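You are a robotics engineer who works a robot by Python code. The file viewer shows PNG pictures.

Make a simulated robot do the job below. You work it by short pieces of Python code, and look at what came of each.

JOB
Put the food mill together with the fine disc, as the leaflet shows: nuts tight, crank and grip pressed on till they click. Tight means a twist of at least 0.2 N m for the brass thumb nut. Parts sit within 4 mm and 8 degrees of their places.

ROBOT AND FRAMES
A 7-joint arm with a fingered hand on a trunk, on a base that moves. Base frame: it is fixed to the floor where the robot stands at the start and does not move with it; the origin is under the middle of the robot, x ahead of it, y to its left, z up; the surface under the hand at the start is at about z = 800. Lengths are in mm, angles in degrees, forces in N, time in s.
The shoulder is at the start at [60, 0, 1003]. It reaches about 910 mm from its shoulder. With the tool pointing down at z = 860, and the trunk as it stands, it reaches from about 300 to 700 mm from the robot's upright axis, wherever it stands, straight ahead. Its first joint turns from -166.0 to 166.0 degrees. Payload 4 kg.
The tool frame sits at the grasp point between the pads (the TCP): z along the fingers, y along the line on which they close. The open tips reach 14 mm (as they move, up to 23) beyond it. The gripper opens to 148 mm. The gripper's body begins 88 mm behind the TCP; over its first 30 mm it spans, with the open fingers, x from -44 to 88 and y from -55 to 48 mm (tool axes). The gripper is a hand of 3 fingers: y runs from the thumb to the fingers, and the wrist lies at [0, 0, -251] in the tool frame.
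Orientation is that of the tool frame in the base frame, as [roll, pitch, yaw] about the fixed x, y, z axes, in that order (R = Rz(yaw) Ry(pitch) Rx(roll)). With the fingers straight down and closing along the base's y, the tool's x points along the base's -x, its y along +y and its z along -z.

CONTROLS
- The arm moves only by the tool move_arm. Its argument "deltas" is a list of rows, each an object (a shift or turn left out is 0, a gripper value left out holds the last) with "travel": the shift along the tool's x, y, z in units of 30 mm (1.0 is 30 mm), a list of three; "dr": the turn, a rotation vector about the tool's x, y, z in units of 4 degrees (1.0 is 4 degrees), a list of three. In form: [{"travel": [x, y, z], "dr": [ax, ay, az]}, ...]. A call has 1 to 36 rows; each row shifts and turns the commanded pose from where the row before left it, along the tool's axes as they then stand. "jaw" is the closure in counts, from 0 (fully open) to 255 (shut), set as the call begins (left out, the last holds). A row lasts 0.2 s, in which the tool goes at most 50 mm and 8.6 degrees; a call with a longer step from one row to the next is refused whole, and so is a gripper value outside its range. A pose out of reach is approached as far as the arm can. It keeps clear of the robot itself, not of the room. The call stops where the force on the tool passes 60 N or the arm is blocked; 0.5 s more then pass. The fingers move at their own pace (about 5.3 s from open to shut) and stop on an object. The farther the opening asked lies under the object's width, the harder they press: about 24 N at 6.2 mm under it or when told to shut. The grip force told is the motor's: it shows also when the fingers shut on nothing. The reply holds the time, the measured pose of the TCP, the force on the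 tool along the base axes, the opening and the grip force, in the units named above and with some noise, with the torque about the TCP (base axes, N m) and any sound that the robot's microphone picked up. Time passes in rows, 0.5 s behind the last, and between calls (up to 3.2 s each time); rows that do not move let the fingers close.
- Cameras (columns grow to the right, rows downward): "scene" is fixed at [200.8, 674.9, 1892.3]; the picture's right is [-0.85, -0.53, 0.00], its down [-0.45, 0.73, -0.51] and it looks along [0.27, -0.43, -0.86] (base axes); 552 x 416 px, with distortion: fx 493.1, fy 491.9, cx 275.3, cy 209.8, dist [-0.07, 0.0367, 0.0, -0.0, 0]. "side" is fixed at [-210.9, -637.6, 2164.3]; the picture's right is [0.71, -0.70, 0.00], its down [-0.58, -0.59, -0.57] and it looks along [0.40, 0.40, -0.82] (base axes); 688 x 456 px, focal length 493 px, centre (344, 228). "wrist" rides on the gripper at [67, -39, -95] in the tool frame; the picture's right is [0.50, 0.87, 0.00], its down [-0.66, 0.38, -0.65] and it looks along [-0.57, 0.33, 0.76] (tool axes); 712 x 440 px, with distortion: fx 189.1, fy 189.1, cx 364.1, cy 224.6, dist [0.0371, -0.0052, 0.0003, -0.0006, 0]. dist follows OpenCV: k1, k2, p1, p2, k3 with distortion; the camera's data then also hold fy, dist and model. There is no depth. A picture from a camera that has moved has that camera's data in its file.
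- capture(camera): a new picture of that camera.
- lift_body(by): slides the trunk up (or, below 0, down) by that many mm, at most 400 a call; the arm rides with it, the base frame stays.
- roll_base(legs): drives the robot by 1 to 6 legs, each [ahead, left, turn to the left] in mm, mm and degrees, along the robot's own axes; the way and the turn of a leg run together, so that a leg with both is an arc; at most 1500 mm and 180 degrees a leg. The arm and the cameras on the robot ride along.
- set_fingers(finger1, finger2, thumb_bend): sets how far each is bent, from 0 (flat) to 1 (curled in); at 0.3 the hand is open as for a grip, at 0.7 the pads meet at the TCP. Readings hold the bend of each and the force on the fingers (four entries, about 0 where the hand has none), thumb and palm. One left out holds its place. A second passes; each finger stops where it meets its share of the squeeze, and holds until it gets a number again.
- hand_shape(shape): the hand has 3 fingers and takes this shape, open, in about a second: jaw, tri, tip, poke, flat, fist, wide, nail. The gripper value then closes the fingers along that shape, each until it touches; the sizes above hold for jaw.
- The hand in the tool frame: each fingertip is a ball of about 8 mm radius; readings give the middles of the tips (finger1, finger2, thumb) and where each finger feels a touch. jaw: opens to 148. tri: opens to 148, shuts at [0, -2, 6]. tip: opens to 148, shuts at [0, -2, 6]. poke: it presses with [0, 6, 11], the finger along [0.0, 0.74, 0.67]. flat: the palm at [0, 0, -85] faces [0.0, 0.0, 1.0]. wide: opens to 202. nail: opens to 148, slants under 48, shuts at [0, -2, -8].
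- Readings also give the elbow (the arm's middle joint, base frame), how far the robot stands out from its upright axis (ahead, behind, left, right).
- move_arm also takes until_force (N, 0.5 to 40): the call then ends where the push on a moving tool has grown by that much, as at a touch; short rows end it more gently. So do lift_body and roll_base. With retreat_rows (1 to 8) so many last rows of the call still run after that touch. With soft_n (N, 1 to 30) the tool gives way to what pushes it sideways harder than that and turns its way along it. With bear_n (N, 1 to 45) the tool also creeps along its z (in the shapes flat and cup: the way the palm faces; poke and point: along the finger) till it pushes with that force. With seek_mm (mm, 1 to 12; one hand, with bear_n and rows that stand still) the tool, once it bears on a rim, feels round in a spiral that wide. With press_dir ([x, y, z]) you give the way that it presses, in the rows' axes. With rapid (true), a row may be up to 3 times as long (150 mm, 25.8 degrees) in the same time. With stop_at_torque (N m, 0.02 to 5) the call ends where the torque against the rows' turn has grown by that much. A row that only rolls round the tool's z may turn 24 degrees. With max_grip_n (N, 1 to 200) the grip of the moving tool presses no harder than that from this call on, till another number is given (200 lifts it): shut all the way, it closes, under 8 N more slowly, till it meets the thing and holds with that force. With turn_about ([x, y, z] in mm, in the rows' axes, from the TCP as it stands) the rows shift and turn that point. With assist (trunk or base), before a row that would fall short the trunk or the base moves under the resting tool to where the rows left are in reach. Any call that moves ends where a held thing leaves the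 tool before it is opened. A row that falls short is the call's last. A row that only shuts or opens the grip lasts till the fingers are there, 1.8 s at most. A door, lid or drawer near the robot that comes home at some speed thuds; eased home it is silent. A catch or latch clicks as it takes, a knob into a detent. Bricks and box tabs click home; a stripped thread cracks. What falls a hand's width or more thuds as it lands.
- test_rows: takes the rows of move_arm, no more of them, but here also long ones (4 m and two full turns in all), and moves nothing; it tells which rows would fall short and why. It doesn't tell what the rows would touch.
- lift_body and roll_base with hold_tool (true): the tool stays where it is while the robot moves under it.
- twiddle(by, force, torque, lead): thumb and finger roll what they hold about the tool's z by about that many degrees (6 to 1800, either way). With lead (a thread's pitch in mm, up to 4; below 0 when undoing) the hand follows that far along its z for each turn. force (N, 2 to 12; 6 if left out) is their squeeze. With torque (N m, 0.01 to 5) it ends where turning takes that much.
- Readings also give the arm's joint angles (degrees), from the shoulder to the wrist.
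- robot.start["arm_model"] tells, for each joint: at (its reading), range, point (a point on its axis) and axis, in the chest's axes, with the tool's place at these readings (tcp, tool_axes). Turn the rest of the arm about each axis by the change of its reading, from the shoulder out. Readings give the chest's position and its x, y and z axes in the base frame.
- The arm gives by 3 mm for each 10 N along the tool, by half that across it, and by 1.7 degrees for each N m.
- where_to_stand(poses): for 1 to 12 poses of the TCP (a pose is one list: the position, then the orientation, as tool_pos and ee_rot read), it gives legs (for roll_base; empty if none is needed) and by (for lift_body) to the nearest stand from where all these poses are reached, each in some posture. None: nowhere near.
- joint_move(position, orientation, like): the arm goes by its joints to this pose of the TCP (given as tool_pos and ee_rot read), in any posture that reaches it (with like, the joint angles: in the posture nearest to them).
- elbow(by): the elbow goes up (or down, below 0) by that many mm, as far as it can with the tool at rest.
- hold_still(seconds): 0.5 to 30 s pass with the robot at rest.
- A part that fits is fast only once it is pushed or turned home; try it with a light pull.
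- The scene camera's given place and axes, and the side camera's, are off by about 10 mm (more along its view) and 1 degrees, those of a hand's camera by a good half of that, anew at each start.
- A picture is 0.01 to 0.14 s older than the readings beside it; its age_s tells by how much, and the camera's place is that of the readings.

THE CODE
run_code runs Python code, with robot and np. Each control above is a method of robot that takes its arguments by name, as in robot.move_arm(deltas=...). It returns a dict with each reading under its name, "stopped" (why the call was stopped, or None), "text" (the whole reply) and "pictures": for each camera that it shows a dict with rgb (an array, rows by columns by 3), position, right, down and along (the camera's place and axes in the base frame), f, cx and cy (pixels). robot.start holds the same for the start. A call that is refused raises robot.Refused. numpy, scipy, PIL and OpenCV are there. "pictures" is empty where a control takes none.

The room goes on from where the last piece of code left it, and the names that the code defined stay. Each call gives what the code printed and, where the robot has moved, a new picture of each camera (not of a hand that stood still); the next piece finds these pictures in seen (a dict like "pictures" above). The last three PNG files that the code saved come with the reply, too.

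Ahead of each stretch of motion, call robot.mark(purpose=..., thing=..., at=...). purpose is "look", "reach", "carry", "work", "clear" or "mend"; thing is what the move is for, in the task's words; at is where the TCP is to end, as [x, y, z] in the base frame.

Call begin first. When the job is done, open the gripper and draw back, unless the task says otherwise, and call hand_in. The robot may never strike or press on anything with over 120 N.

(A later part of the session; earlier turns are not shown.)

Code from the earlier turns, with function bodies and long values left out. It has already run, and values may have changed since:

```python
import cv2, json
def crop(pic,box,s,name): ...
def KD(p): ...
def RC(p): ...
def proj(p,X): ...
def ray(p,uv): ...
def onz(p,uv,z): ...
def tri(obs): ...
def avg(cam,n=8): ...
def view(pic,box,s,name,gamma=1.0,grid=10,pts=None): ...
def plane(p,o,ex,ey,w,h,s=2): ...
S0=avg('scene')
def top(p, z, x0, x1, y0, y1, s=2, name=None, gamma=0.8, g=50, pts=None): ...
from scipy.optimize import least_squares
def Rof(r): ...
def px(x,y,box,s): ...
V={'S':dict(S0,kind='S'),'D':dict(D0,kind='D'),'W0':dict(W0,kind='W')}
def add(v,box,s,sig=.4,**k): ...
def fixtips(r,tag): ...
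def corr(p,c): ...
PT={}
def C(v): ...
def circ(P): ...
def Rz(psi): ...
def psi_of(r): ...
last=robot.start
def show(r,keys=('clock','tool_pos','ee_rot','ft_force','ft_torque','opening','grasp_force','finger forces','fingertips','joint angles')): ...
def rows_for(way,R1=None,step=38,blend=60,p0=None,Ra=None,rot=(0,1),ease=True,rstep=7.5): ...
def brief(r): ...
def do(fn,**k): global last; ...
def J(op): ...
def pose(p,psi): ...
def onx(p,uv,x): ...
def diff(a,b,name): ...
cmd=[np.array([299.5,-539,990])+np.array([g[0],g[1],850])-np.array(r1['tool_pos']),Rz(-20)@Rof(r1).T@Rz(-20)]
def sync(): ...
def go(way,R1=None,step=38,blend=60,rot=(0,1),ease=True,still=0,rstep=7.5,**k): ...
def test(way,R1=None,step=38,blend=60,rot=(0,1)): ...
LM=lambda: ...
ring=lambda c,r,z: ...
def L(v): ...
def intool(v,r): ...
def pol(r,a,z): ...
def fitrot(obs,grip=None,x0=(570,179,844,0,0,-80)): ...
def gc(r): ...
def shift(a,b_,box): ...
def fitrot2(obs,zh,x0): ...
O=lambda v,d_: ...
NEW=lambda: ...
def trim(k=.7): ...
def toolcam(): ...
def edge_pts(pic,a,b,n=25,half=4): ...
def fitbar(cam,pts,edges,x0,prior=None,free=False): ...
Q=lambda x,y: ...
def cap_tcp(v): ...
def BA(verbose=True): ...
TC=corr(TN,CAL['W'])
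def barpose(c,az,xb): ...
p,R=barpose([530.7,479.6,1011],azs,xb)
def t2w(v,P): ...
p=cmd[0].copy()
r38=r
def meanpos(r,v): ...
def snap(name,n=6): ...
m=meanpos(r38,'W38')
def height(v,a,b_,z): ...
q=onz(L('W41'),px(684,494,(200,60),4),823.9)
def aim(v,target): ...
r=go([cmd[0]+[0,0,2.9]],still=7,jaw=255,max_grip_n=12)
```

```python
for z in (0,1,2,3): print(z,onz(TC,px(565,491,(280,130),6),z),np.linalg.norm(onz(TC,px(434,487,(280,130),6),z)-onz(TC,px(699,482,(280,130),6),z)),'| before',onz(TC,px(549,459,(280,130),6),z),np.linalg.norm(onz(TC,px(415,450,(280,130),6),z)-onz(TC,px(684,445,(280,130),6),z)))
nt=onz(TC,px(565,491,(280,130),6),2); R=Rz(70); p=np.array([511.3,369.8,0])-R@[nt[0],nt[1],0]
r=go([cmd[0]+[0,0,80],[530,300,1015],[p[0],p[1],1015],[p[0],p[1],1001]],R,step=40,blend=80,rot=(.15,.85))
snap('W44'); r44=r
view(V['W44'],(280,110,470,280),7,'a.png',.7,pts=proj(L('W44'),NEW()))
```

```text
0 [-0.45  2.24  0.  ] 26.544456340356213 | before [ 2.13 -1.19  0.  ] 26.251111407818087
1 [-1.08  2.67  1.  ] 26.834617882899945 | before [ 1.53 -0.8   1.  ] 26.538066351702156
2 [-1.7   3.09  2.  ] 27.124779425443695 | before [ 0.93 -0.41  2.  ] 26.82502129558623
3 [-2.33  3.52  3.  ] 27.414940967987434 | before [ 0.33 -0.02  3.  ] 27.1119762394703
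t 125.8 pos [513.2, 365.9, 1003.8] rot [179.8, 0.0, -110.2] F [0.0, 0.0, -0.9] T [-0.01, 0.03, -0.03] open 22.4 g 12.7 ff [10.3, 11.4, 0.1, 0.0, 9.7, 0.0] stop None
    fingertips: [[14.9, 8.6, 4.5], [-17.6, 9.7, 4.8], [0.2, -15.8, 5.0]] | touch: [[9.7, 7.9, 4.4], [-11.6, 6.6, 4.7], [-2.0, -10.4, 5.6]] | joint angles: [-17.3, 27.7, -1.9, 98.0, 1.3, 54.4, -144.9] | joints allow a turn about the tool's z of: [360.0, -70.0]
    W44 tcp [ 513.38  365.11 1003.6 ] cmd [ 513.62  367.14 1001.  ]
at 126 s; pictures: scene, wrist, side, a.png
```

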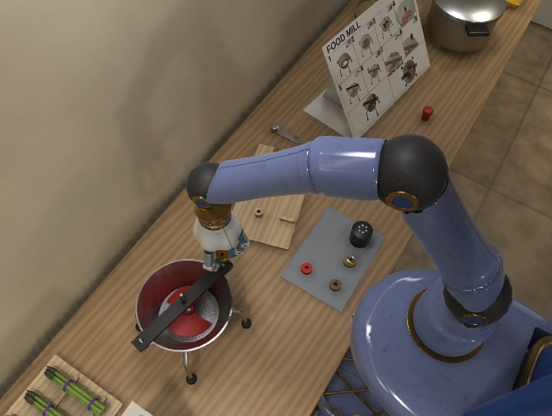

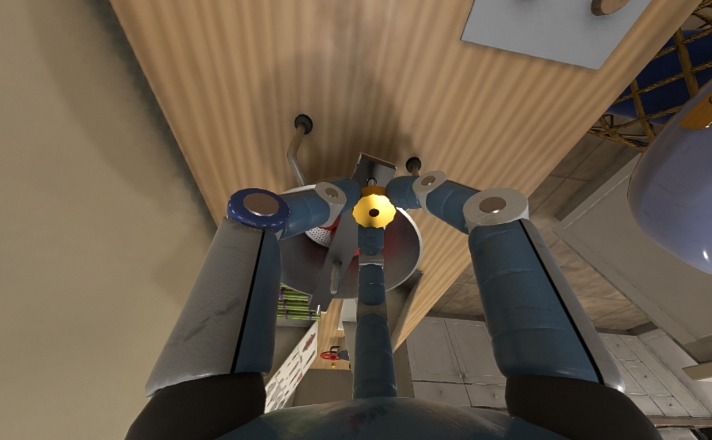

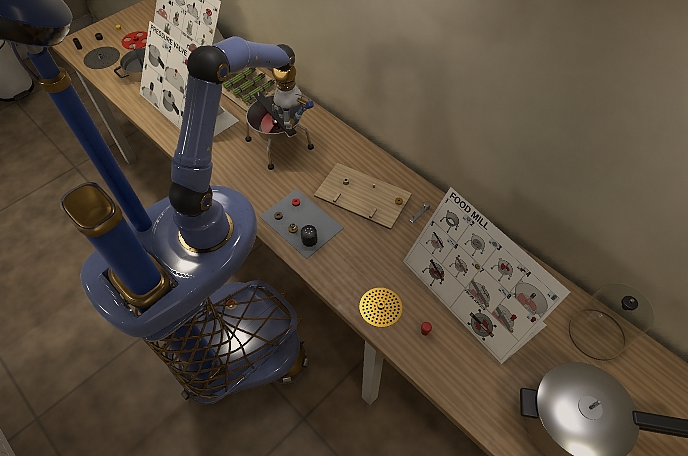

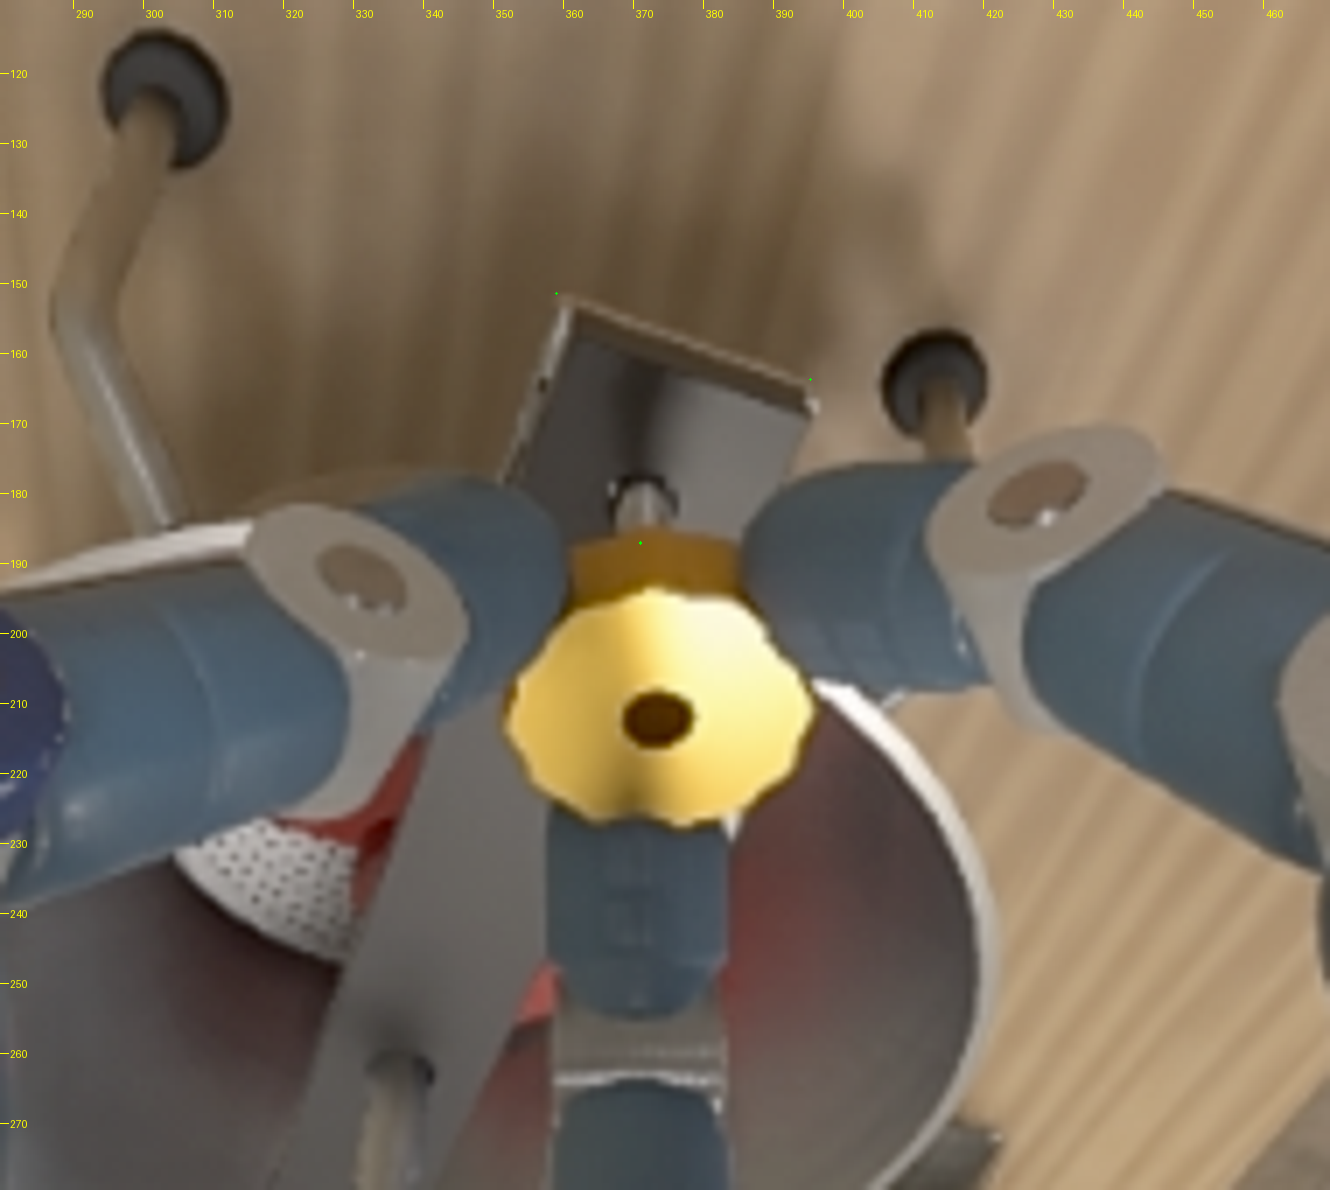

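```python
def radial_edges(pic,cam,c,n,r0,angs,half=1.6):
    g=cv2.GaussianBlur(pic['rgb'].astype(np.float32),(0,0),.5);out=[]
    n=np.array(n,float)/np.linalg.norm(n);e1=np.cross([0,1,0],n);e1/=np.linalg.norm(e1);e2=np.cross(n,e1)
    for a in np.radians(angs):
        s=np.arange(r0-half,r0+half,.05);q=proj(cam,np.array(c)+s[:,None]*(np.cos(a)*e1+np.sin(a)*e2)).astype(np.float32)
        v=cv2.remap(g,q[None,:,0],q[None,:,1],cv2.INTER_CUBIC)[0]
        dv=np.linalg.norm(v[10:]-v[:-10],axis=1);out.append(q[5+dv.argmax()])
    return np.array(out,float)
def fitcircle(cam,E,x0,r=None,z=None,flat=False):
    D=np.array([ray(cam,uv) for uv in E])
    def f(x):
        n=np.array([np.radians(x[3]),np.radians(x[4]),1]);n/=np.linalg.norm(n)
        q=cam['position']+D*(((x[:3]-cam['position'])@n)/(D@n))[:,None]
        res=[(np.linalg.norm(q-x[:3],axis=1)-x[5])/.3]
        if r: res.append([(x[5]-r)/.05])
        if z is not None: res.append([(x[2]-z)/.3])
        if flat: res.append(x[3:5]/.2)
        return np.concatenate(res)
    s=least_squares(f,np.array(x0,float),loss='soft_l1');return s.x,np.sqrt(np.diag(np.linalg.inv(s.jac.T@s.jac))),s.cost
def nutfit(v,x0,r=None,z=None,flat=False,name=None):
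    x=np.array(x0,float)
    for h in (2.2,1.5,1.3):
        E=radial_edges(V[v],TC,x[:3],[np.radians(x[3]),np.radians(x[4]),1],x[5],np.arange(0,360,4),h)
        x,sd,c=fitcircle(TC,E,x,r,z,flat)
    print(v,x,sd,round(c,1))
    if name: view(V[v],(330,165,415,245),12,name,.7,pts=np.r_[E,proj(TC,x[:3])])
    return x
a=nutfit('W42',[.5,0,2.5,0,0,13.3],z=2.5,name='b.png')
nutfit('W41',[-1,1.5,35.6,0,0,13.3],z=35.6)
NR=a[5]
xn=nutfit('W44',[-1.5,3,1.5,0,0,13.3],r=NR,name='a.png')
print('bridge hole in tool',onz(TC,px(644,505,(280,110),7),47.6))
```

```text
W42 [ 0.86 -0.32  2.43  0.29 -0.6  13.43] [0.2  0.14 0.31 0.77 0.78 0.09] 49.6
W41 [-1.15  1.56 35.56  1.96 -1.99 13.64] [0.16 0.11 0.3  0.91 0.81 0.08] 39.0
W44 [-3.84  4.5   4.36  1.37 -0.13 13.42] [0.44 0.29 0.69 0.72 0.72 0.05] 58.0
bridge hole in tool [-5.41  5.23 47.6 ]
at 126 s; pictures: b.png, a.png
```

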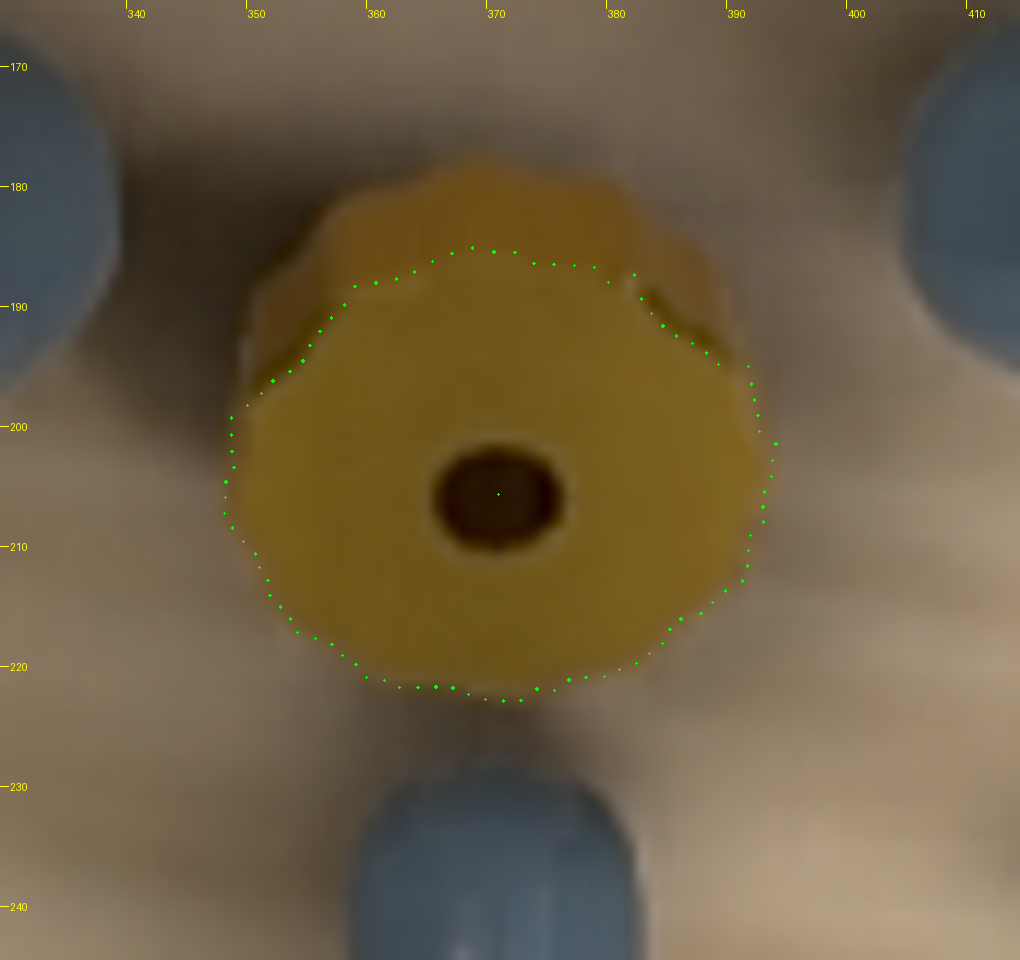

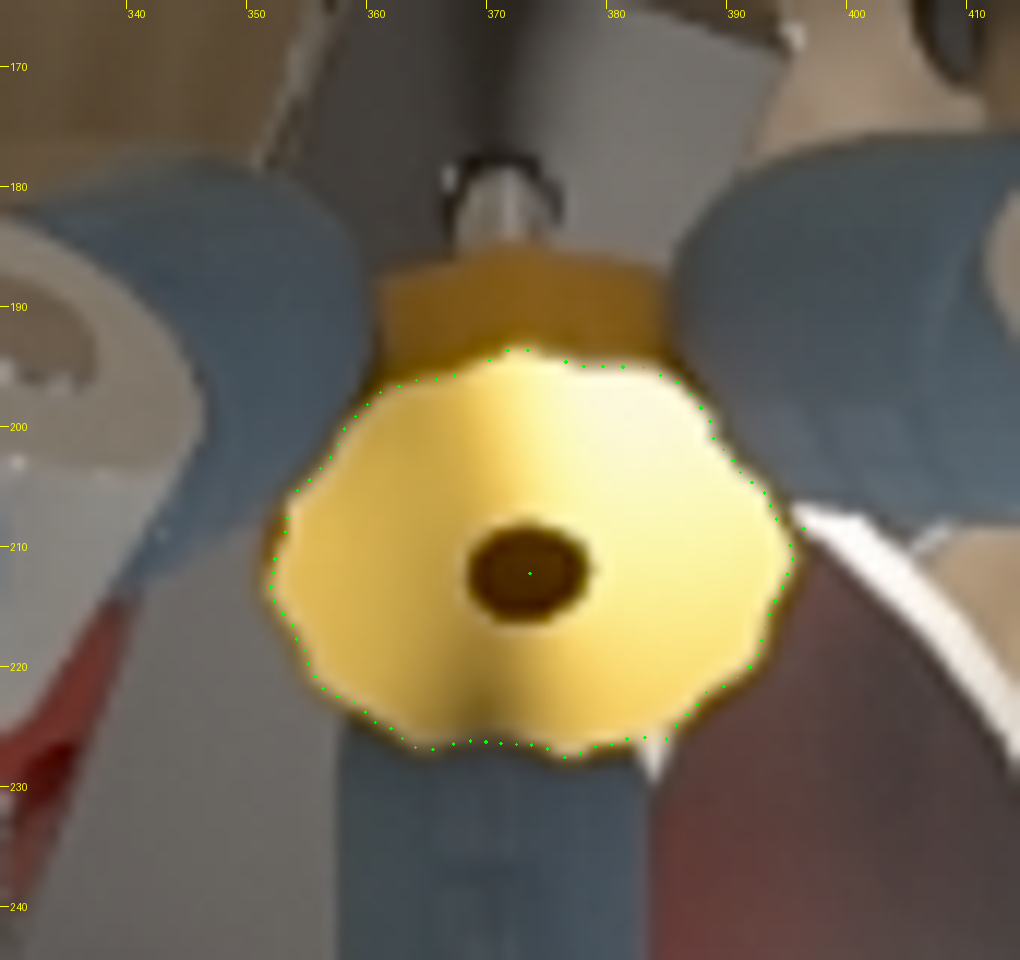

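```python
view(V['W44'],(240,0,660,400),3,'a.png',.7,20,pts=proj(L('W44'),[PT[n] for n in('ft1','ft2','e1a','e1b','mB','mC','top','st2','brn')]))
for z in (45,46,47,48,49):print(z,np.linalg.norm(onz(TC,px(571,329,(280,110),7),z)-onz(TC,px(807,417,(280,110),7),z)),onz(TC,px(503,200,(330,165),12),z),np.linalg.norm(onz(TC,px(503,200,(330,165),12),z)-onz(TC,px(400,1071,(280,110),7),z)))
```

```text
45 27.2562885282132 [-3.92  4.17 45.  ] 110.68491665080609
46 27.455995146362287 [-4.37  4.47 46.  ] 111.49590419085821
47 27.65570176451137 [-4.81  4.77 47.  ] 112.3068917309103
48 27.855408382660457 [-5.26  5.07 48.  ] 113.11787927096242
49 28.055115000809547 [-5.7   5.37 49.  ] 113.9288668110145
at 126 s; pictures: a.png
```

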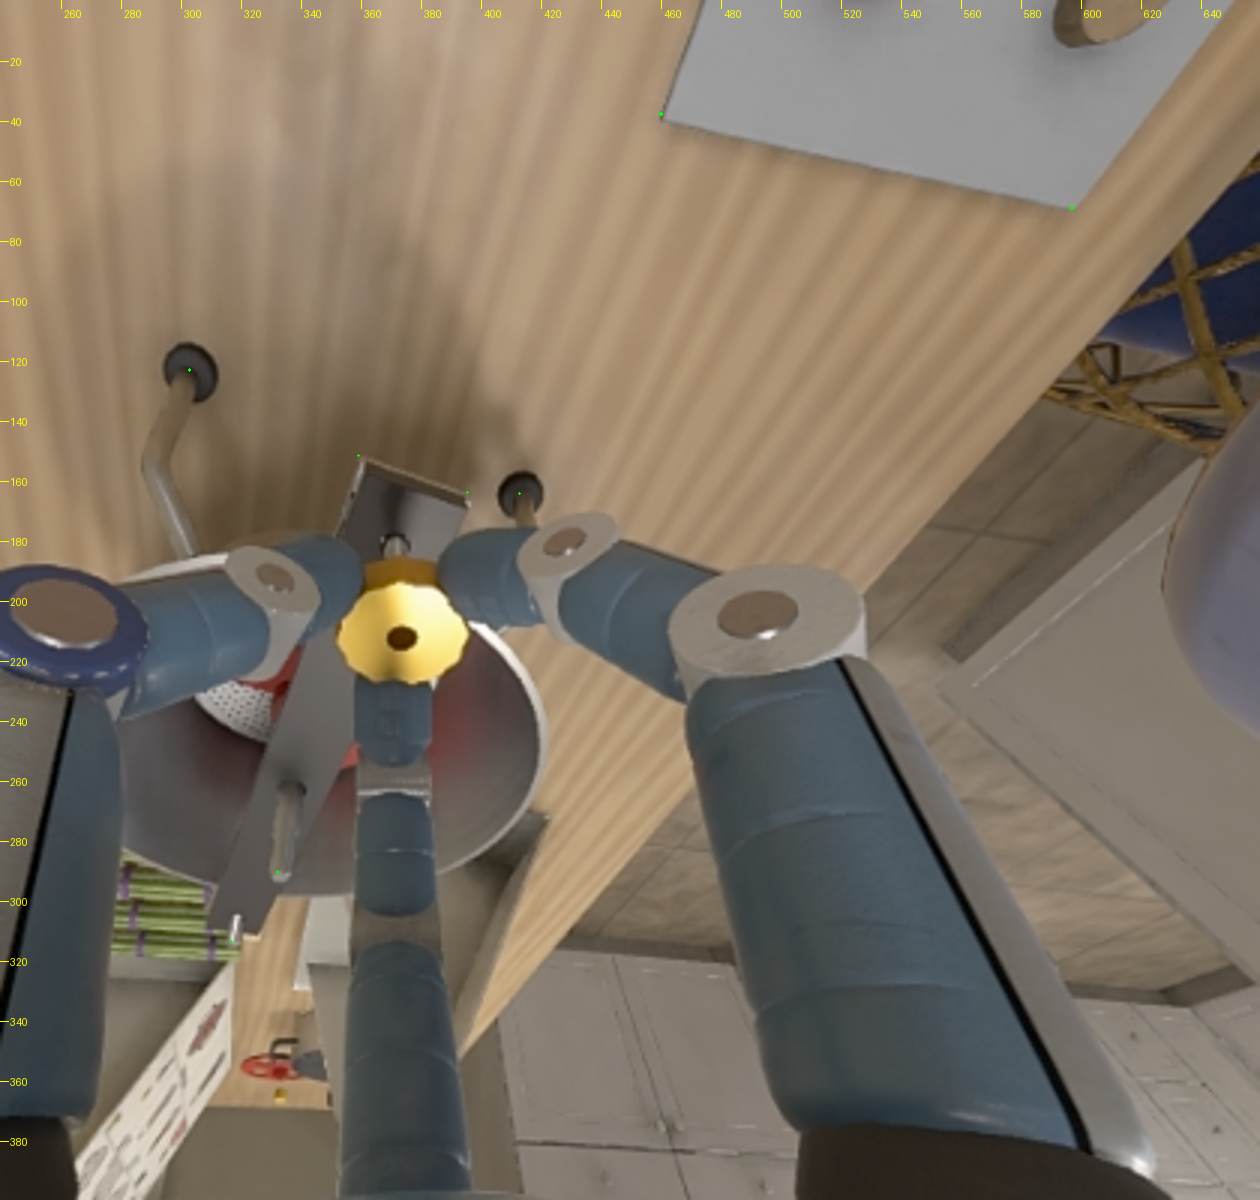

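```python
p=cmd[0]+cmd[1]@[-3.0,1.75,0]
r=go([p+[0,0,-9],p+[0,0,-30]],step=3,blend=3,ease=False,until_force=2.5)
pcmd=p.copy()
snap('W45'); r45=r
view(V['W45'],(280,130,470,310),6.5,'a.png',.7,pts=proj(L('W45'),NEW()))
```

```text
t 128.6 pos [512.1, 370.6, 975.2] rot [179.8, 0.1, -110.2] F [0.3, -0.4, 2.1] T [0.0, 0.0, 0.0] open 22.4 g 12.2 ff [10.5, 12.1, 0.0, 0.0, 10.8, 0.0] stop stopped in row 11: the force on the tool changed by as much as was asked; the commanded pose now lies on the row's line, as far along as the tool got
    fingertips: [[15.6, 9.0, 4.5], [-17.6, 9.7, 4.8], [0.2, -15.8, 5.0]] | touch: [[10.7, 8.8, 4.6], [-11.8, 6.5, 5.2], [-1.9, -11.2, 4.9]] | joint angles: [-18.9, 30.3, -3.4, 99.5, 2.5, 50.4, -145.2] | joints allow a turn about the tool's z of: [360.0, -70.0] | stopped in row 11: the force on the tool changed by as much as was asked; the commanded pose now lies on the row's line, as far along as the tool got
    W45 tcp [511.89 370.03 975.88] cmd [512.1 370.6 975.2]
at 129 s; pictures: scene, wrist, side, a.png
```

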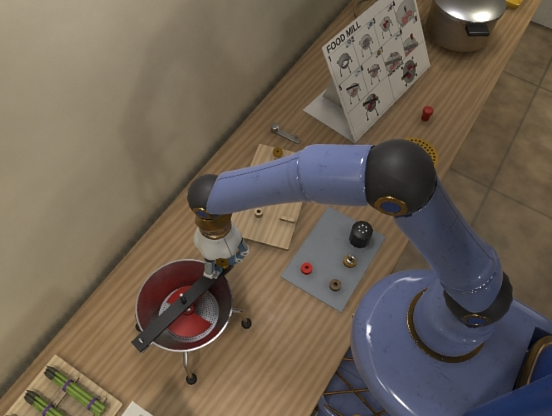

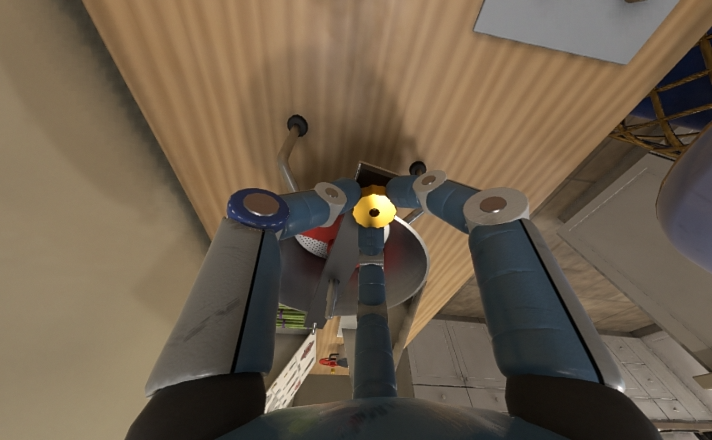

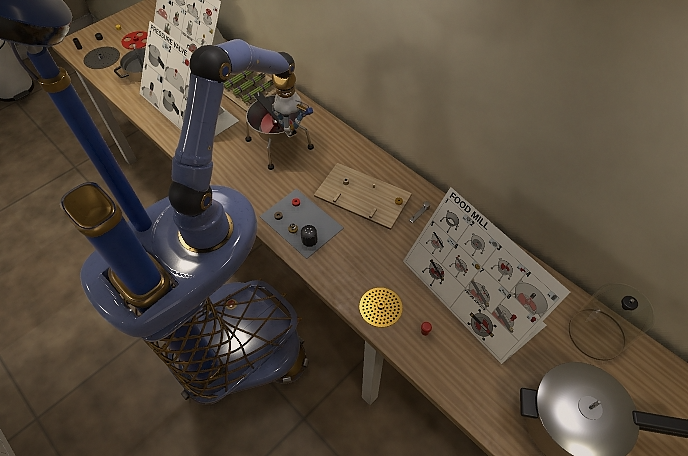

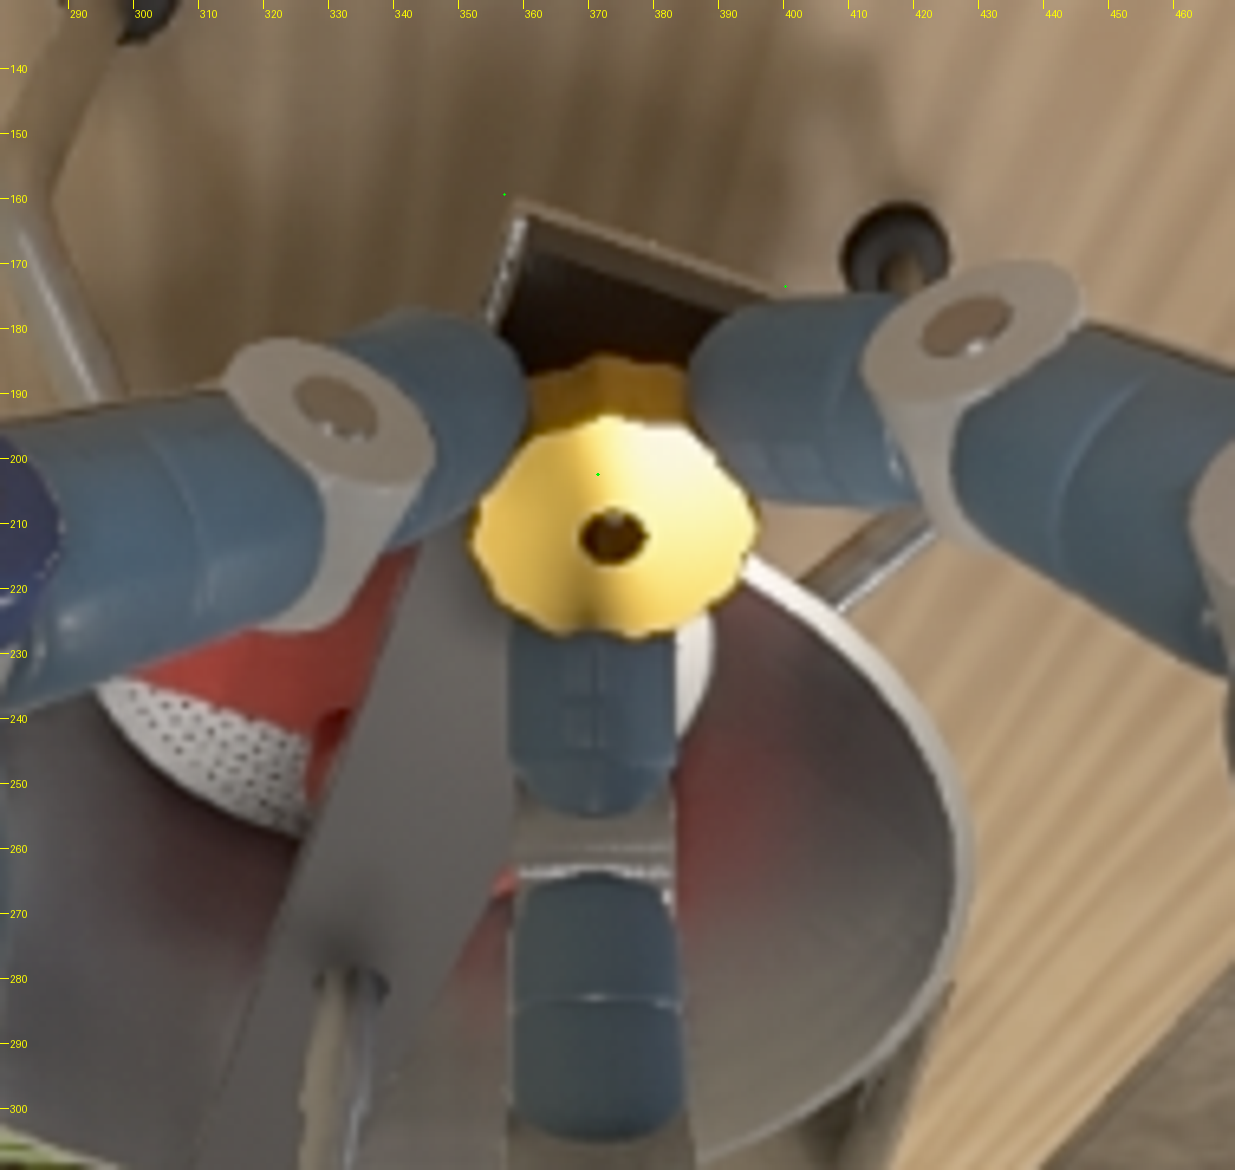

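```python
robot.mark(purpose='work',thing='brass thumb nut',at=[511.3,370,971])
def turn(deg,per=15,**k):
    n=int(np.ceil(abs(deg)/per)); rows=[{'dr':[0,0,deg/n/4]}]*n
    r=do(robot.move_arm,deltas=rows,**k); sync(); return r
r=turn(330,15,turn_about=[-1.5,2.8,7],bear_n=2,stop_at_torque=0.28)
snap('W46'); r46=r; V['S15']=dict(avg('scene'),kind='S')
view(V['W46'],(280,130,470,310),6.5,'a.png',.7,pts=proj(L('W46'),NEW()))
def bowlshift(k): print(k,[shift(S0,V[k],bx) for bx in[(181,366,201,388),(238,315,256,333)]])
bowlshift('S15')
```

```text
t 133.4 pos [513.2, 370.9, 974.8] rot [180.0, 0.2, -80.4] F [0.0, -1.7, 2.6] T [-0.01, 0.01, 0.03] open 20.8 g 11.6 ff [11.1, 12.2, 0.0, 0.0, 9.5, 0.0] stop None
    fingertips: [[15.8, 9.5, 6.5], [-16.1, 11.9, 5.2], [0.3, -15.4, 6.3]] | touch: [[11.5, 8.3, 4.9], [-11.8, 8.0, 5.9], [-1.2, -11.3, 6.0]] | joint angles: [-60.8, 50.4, -66.5, 99.3, 50.8, 66.2, 149.3] | joints allow a turn about the tool's z of: [30.0, -360.0]
    W46 tcp [512.94 370.25 975.1 ] cmd [513.2 370.9 974.8]
S15 [(array([-0.02, -0.01], dtype=float32), 0.999), (array([-0.12,  0.06], dtype=float32), 0.968)]
at 133 s; pictures: scene, wrist, side, a.png
```

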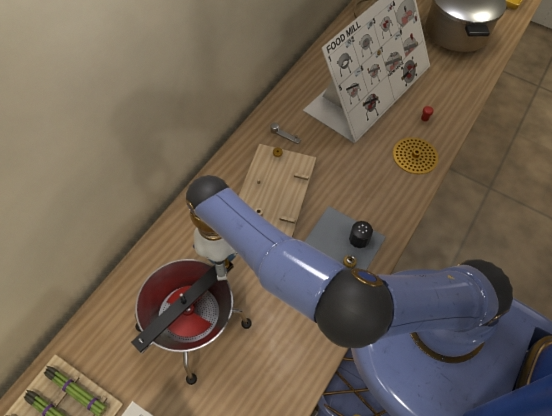

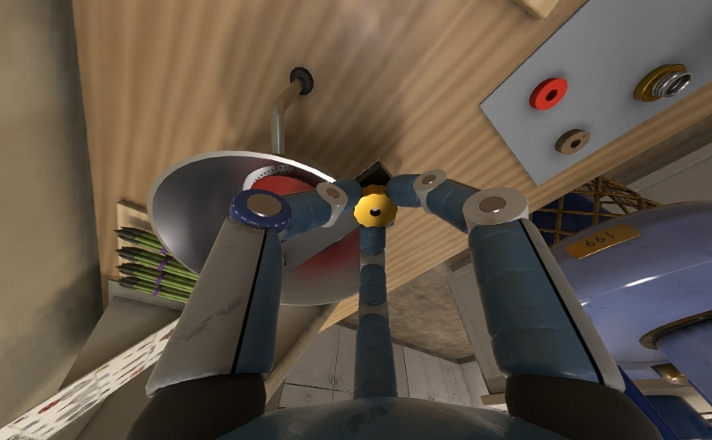

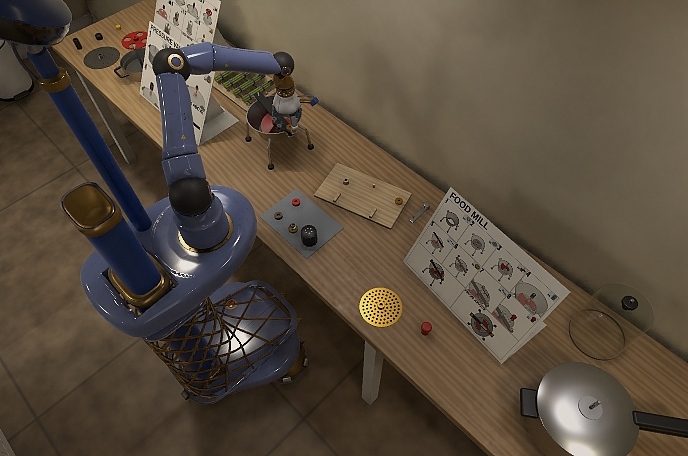

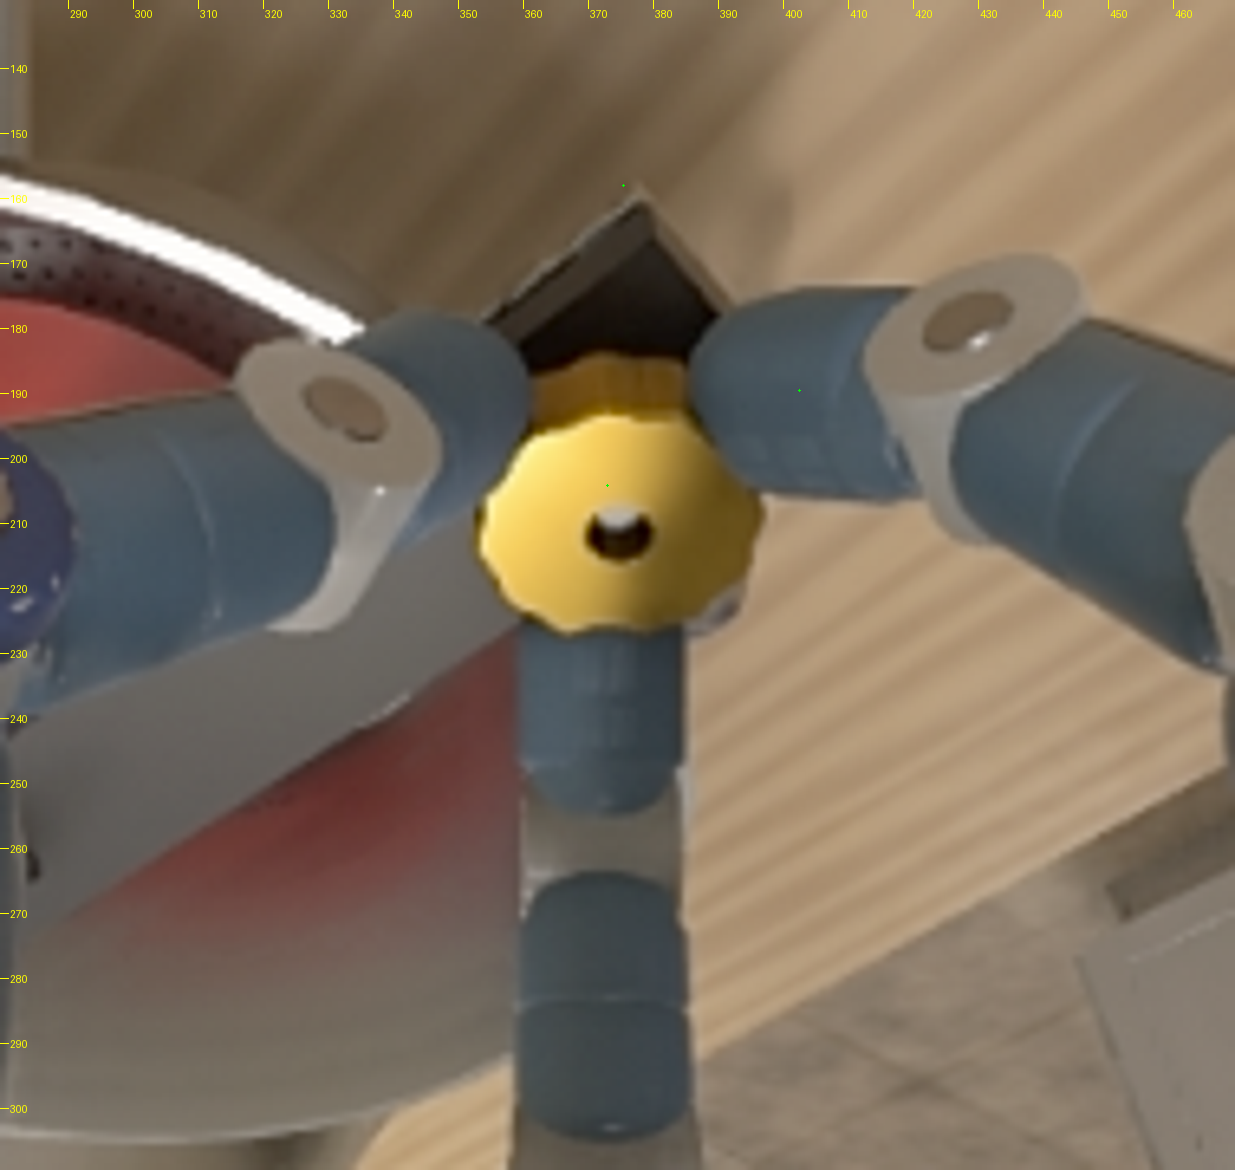

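```python
def rewind(deg,c,shift_=(0,0,0),op=42):
    # open, then roll back about the nut's axis; shift_ is a base-frame shift spread over the roll
    r=do(robot.move_arm,deltas=[{}]*3,jaw=J(op))
    if max(r['finger forces'])>.6: r=do(robot.move_arm,deltas=[{}]*2,jaw=J(op))
    assert max(r['finger forces'])<1.0
    n=int(np.ceil(deg/23.5)); R=Rof(r); rows=[]
    if np.linalg.norm(shift_)>0: rows.append({'travel':(R.T@np.array(shift_,float)/30).tolist()})
    rows+=[{'dr':[0,0,-deg/n/4]}]*n
    r=do(robot.move_arm,deltas=rows,turn_about=[c[0],c[1],7]); sync(); return r
c=onz(TC,px(619,534,(280,130),6.5),1.2);print(c)
r=rewind(330,(-.5,1),Rof(last)@[c[0]+.5,c[1]-1,0])
snap('W47'); r47=r
x=nutfit('W47',[-.5,1,1.5,0,0,13.4],r=NR,flat=True,name='a.png')
```

```text
[-1.09  3.45  1.2 ]
t 135.0 pos [513.5, 371.3, 973.0] rot [179.9, 0.3, -80.0] F [0.3, -0.2, 0.2] T [0.01, 0.01, 0.03] open 41.5 g 0.0 ff [0.0, 0.0, 0.1, 0.0, 0.1, 0.0] stop None
    mean force: [-0.02, -0.85, 0.99] | fingertips: [[25.0, 15.2, 6.0], [-24.9, 14.9, 5.9], [0.5, -28.9, 6.4]] | joint angles: [-60.7, 50.4, -66.3, 99.3, 50.9, 66.1, 149.0] | joints allow a turn about the tool's z of: [30.0, -360.0]
t 138.7 pos [508.9, 372.4, 974.8] rot [-179.9, 0.0, -109.8] F [-0.1, 0.1, 0.4] T [-0.01, 0.01, -0.03] open 41.5 g 0.0 ff [0.0, 0.0, 0.0, 0.0, 0.0, 0.1] stop None
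    fingertips: [[25.0, 15.2, 6.0], [-25.2, 14.3, 6.4], [0.5, -28.9, 6.4]] | joint angles: [-12.2, 30.3, 5.9, 100.0, -3.9, 49.9, -140.0] | joints allow a turn about the tool's z of: [360.0, -70.0]
    W47 tcp [509.78 371.39 974.4 ] cmd [508.9 372.4 974.8]
W47 [-1.95  1.34  2.5   0.    0.05 13.42] [0.31 0.2  0.49 0.19 0.2  0.05] 38.0
at 139 s; pictures: scene, wrist, side, a.png
```

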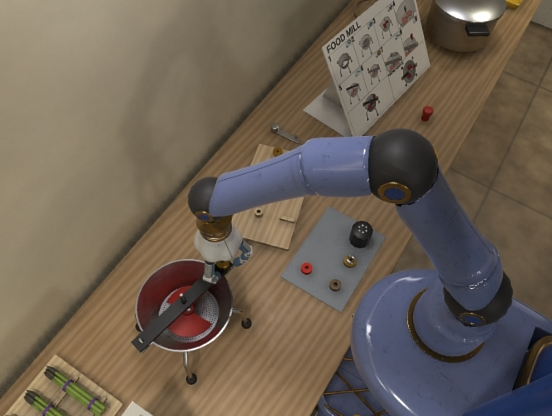

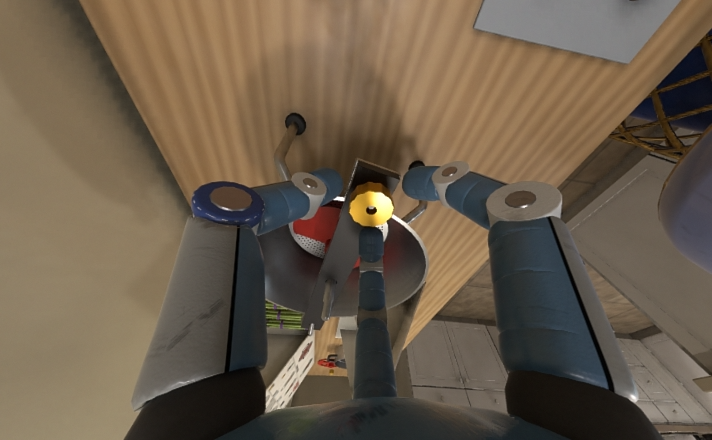

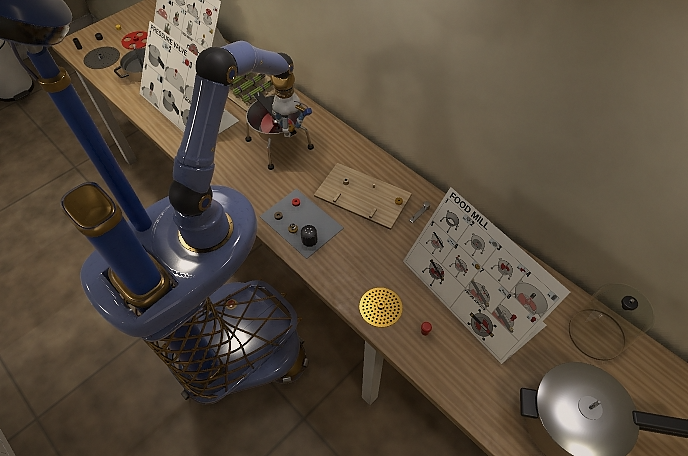

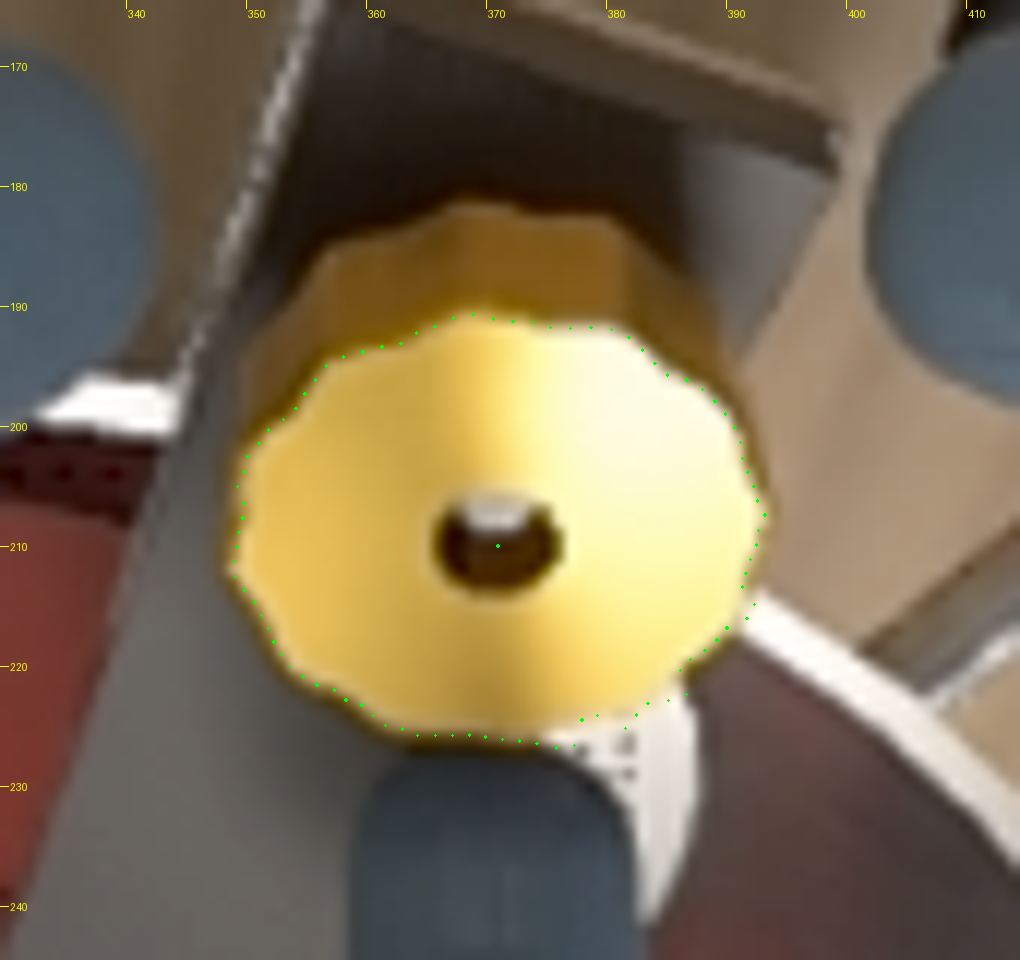

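```python
def stroke(c,deg=345,g=12,tq=.14,dz=0):
    rows=[{}]*4
    if dz: rows=[{'travel':[0,0,dz/30]}]+rows[1:]
    do(robot.move_arm,deltas=rows,jaw=255,max_grip_n=g)
    return turn(deg,15,turn_about=[c[0],c[1],7],bear_n=1.5,stop_at_torque=tq)
r=stroke((-1,1))
snap('W48'); r48=r
view(V['W48'],(330,165,415,245),9,'b.png',.7)
if not r['stopped']:
    r=rewind(345,(-1,1)); snap('W49')
    x=nutfit('W49',[-.5,1,1.5,0,0,13.4],r=NR,flat=True,name='a.png')
```

```text
t 140.6 pos [509.3, 372.8, 974.4] rot [-179.9, 0.1, -110.1] F [2.0, 0.8, -0.3] T [0.03, -0.01, 0.05] open 21.0 g 8.2 ff [7.3, 7.5, 0.0, 0.1, 8.2, 0.0] stop None
    mean force: [0.54, 0.52, 0.07] | fingertips: [[17.1, 9.0, 4.9], [-15.5, 8.5, 6.4], [0.1, -19.1, 6.6]] | touch: [[12.1, 7.0, 4.5], [-10.2, 7.7, 5.8], [0.7, -13.0, 5.3]] | joint angles: [-12.3, 30.3, 5.9, 100.1, -3.9, 49.8, -139.8] | joints allow a turn about the tool's z of: [360.0, -70.0]
t 144.2 pos [509.4, 370.3, 971.8] rot [-179.7, 0.4, 41.5] F [-0.4, -6.1, 0.9] T [0.02, 0.04, 0.02] open 21.9 g 11.9 ff [7.7, 14.2, 0.0, 0.0, 15.3, 0.0] stop stopped in row 16: the torque grew by the amount asked; the commanded pose is now the measured one
    fingertips: [[10.7, 12.7, 4.1], [-12.1, 10.0, 4.7], [0.1, -21.0, 7.1]] | touch: [[8.2, 6.9, 4.5], [-10.4, 5.0, 5.1], [0.6, -17.7, 6.0]] | joint angles: [-43.6, 35.4, -36.4, 99.9, 25.4, 53.6, 45.4] | joints allow a turn about the tool's z of: [150.0, -280.0] | stopped in row 16: the torque grew by the amount asked; the commanded pose is now the measured one
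    W48 tcp [508.98 370.51 971.84] cmd [509.4 370.3 971.8]
at 144 s; pictures: scene, wrist, side, b.png
```

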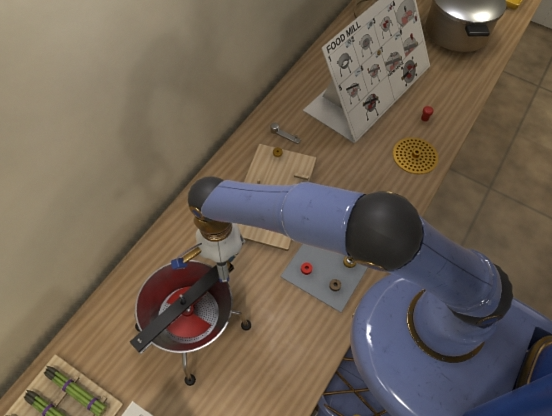

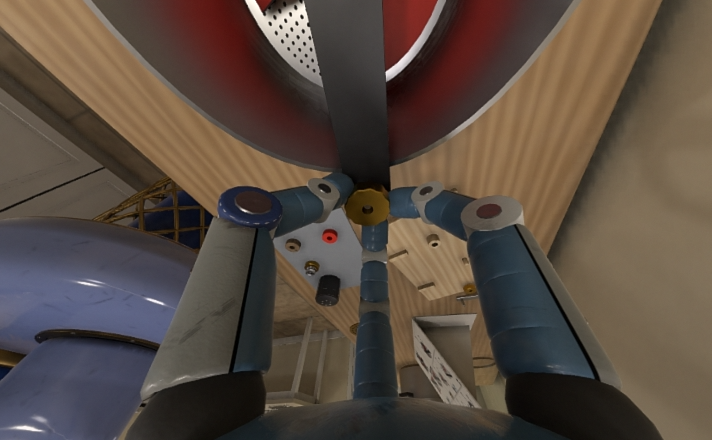

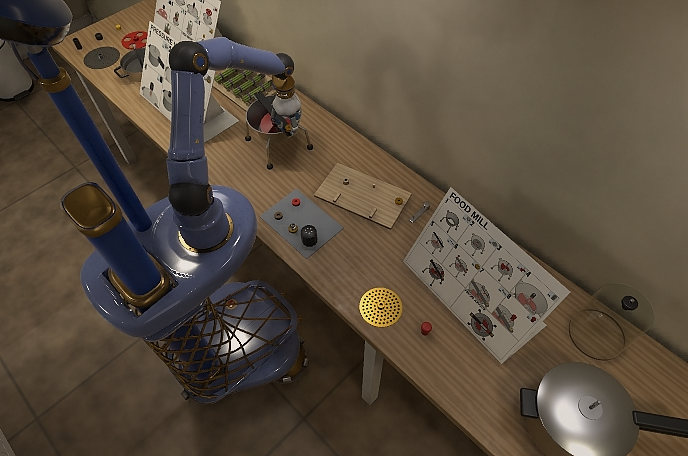

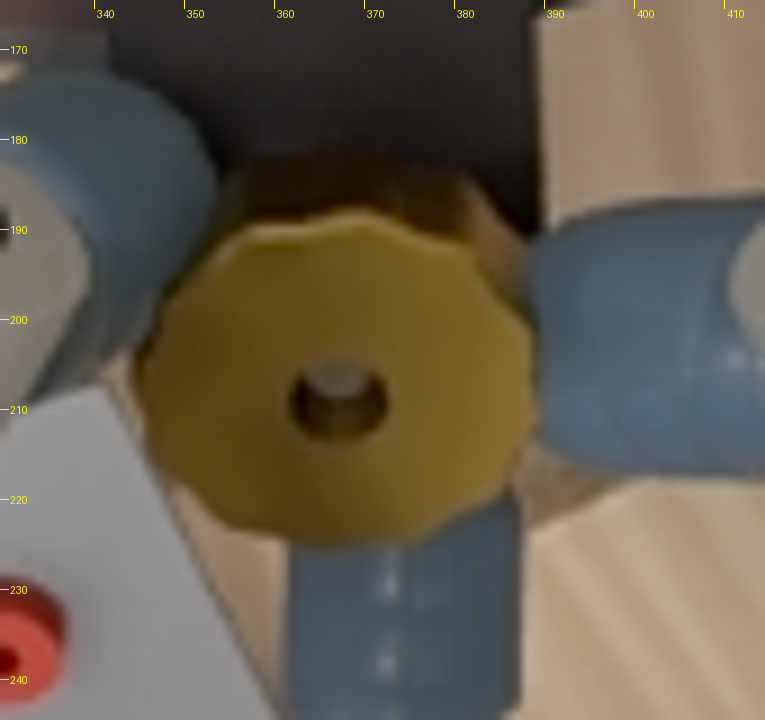

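```python
r=do(robot.move_arm,deltas=[{}]*4,jaw=J(42)); sync()
snap('W49'); V['S16']=dict(avg('scene'),kind='S'); bowlshift('S16')
x=nutfit('W49',[0,-1,0,0,0,13.4],r=NR,flat=True,name='a.png')
view(V['W49'],(200,0,560,340),3.5,'b.png',.6,20,pts=proj(L('W49'),NEW()))
```

```text
t 146.8 pos [508.6, 368.7, 972.1] rot [-179.7, 0.3, 41.4] F [-0.4, -0.1, 0.6] T [0.0, 0.01, -0.03] open 40.7 g 0.1 ff [0.0, 0.0, 0.0, 0.0, 0.0, 0.0] stop None
    mean force: [0.03, -0.78, 0.33] | fingertips: [[24.0, 16.0, 5.1], [-24.0, 14.3, 5.8], [-0.2, -29.2, 5.8]] | joint angles: [-43.5, 35.3, -36.4, 100.2, 25.4, 53.3, 45.3] | joints allow a turn about the tool's z of: [150.0, -280.0]
    W49 tcp [508.95 368.9  972.27] cmd [508.6 368.7 972.1]
S16 [(array([-1.39,  0.85], dtype=float32), 0.903), (array([-0.36,  1.81], dtype=float32), 0.913)]
W49 [ 1.77 -4.   -3.36  0.17 -0.06 13.41] [0.35 0.21 0.55 0.29 0.21 0.06] 78.0
at 147 s; pictures: scene, wrist, side, a.png, b.png
```

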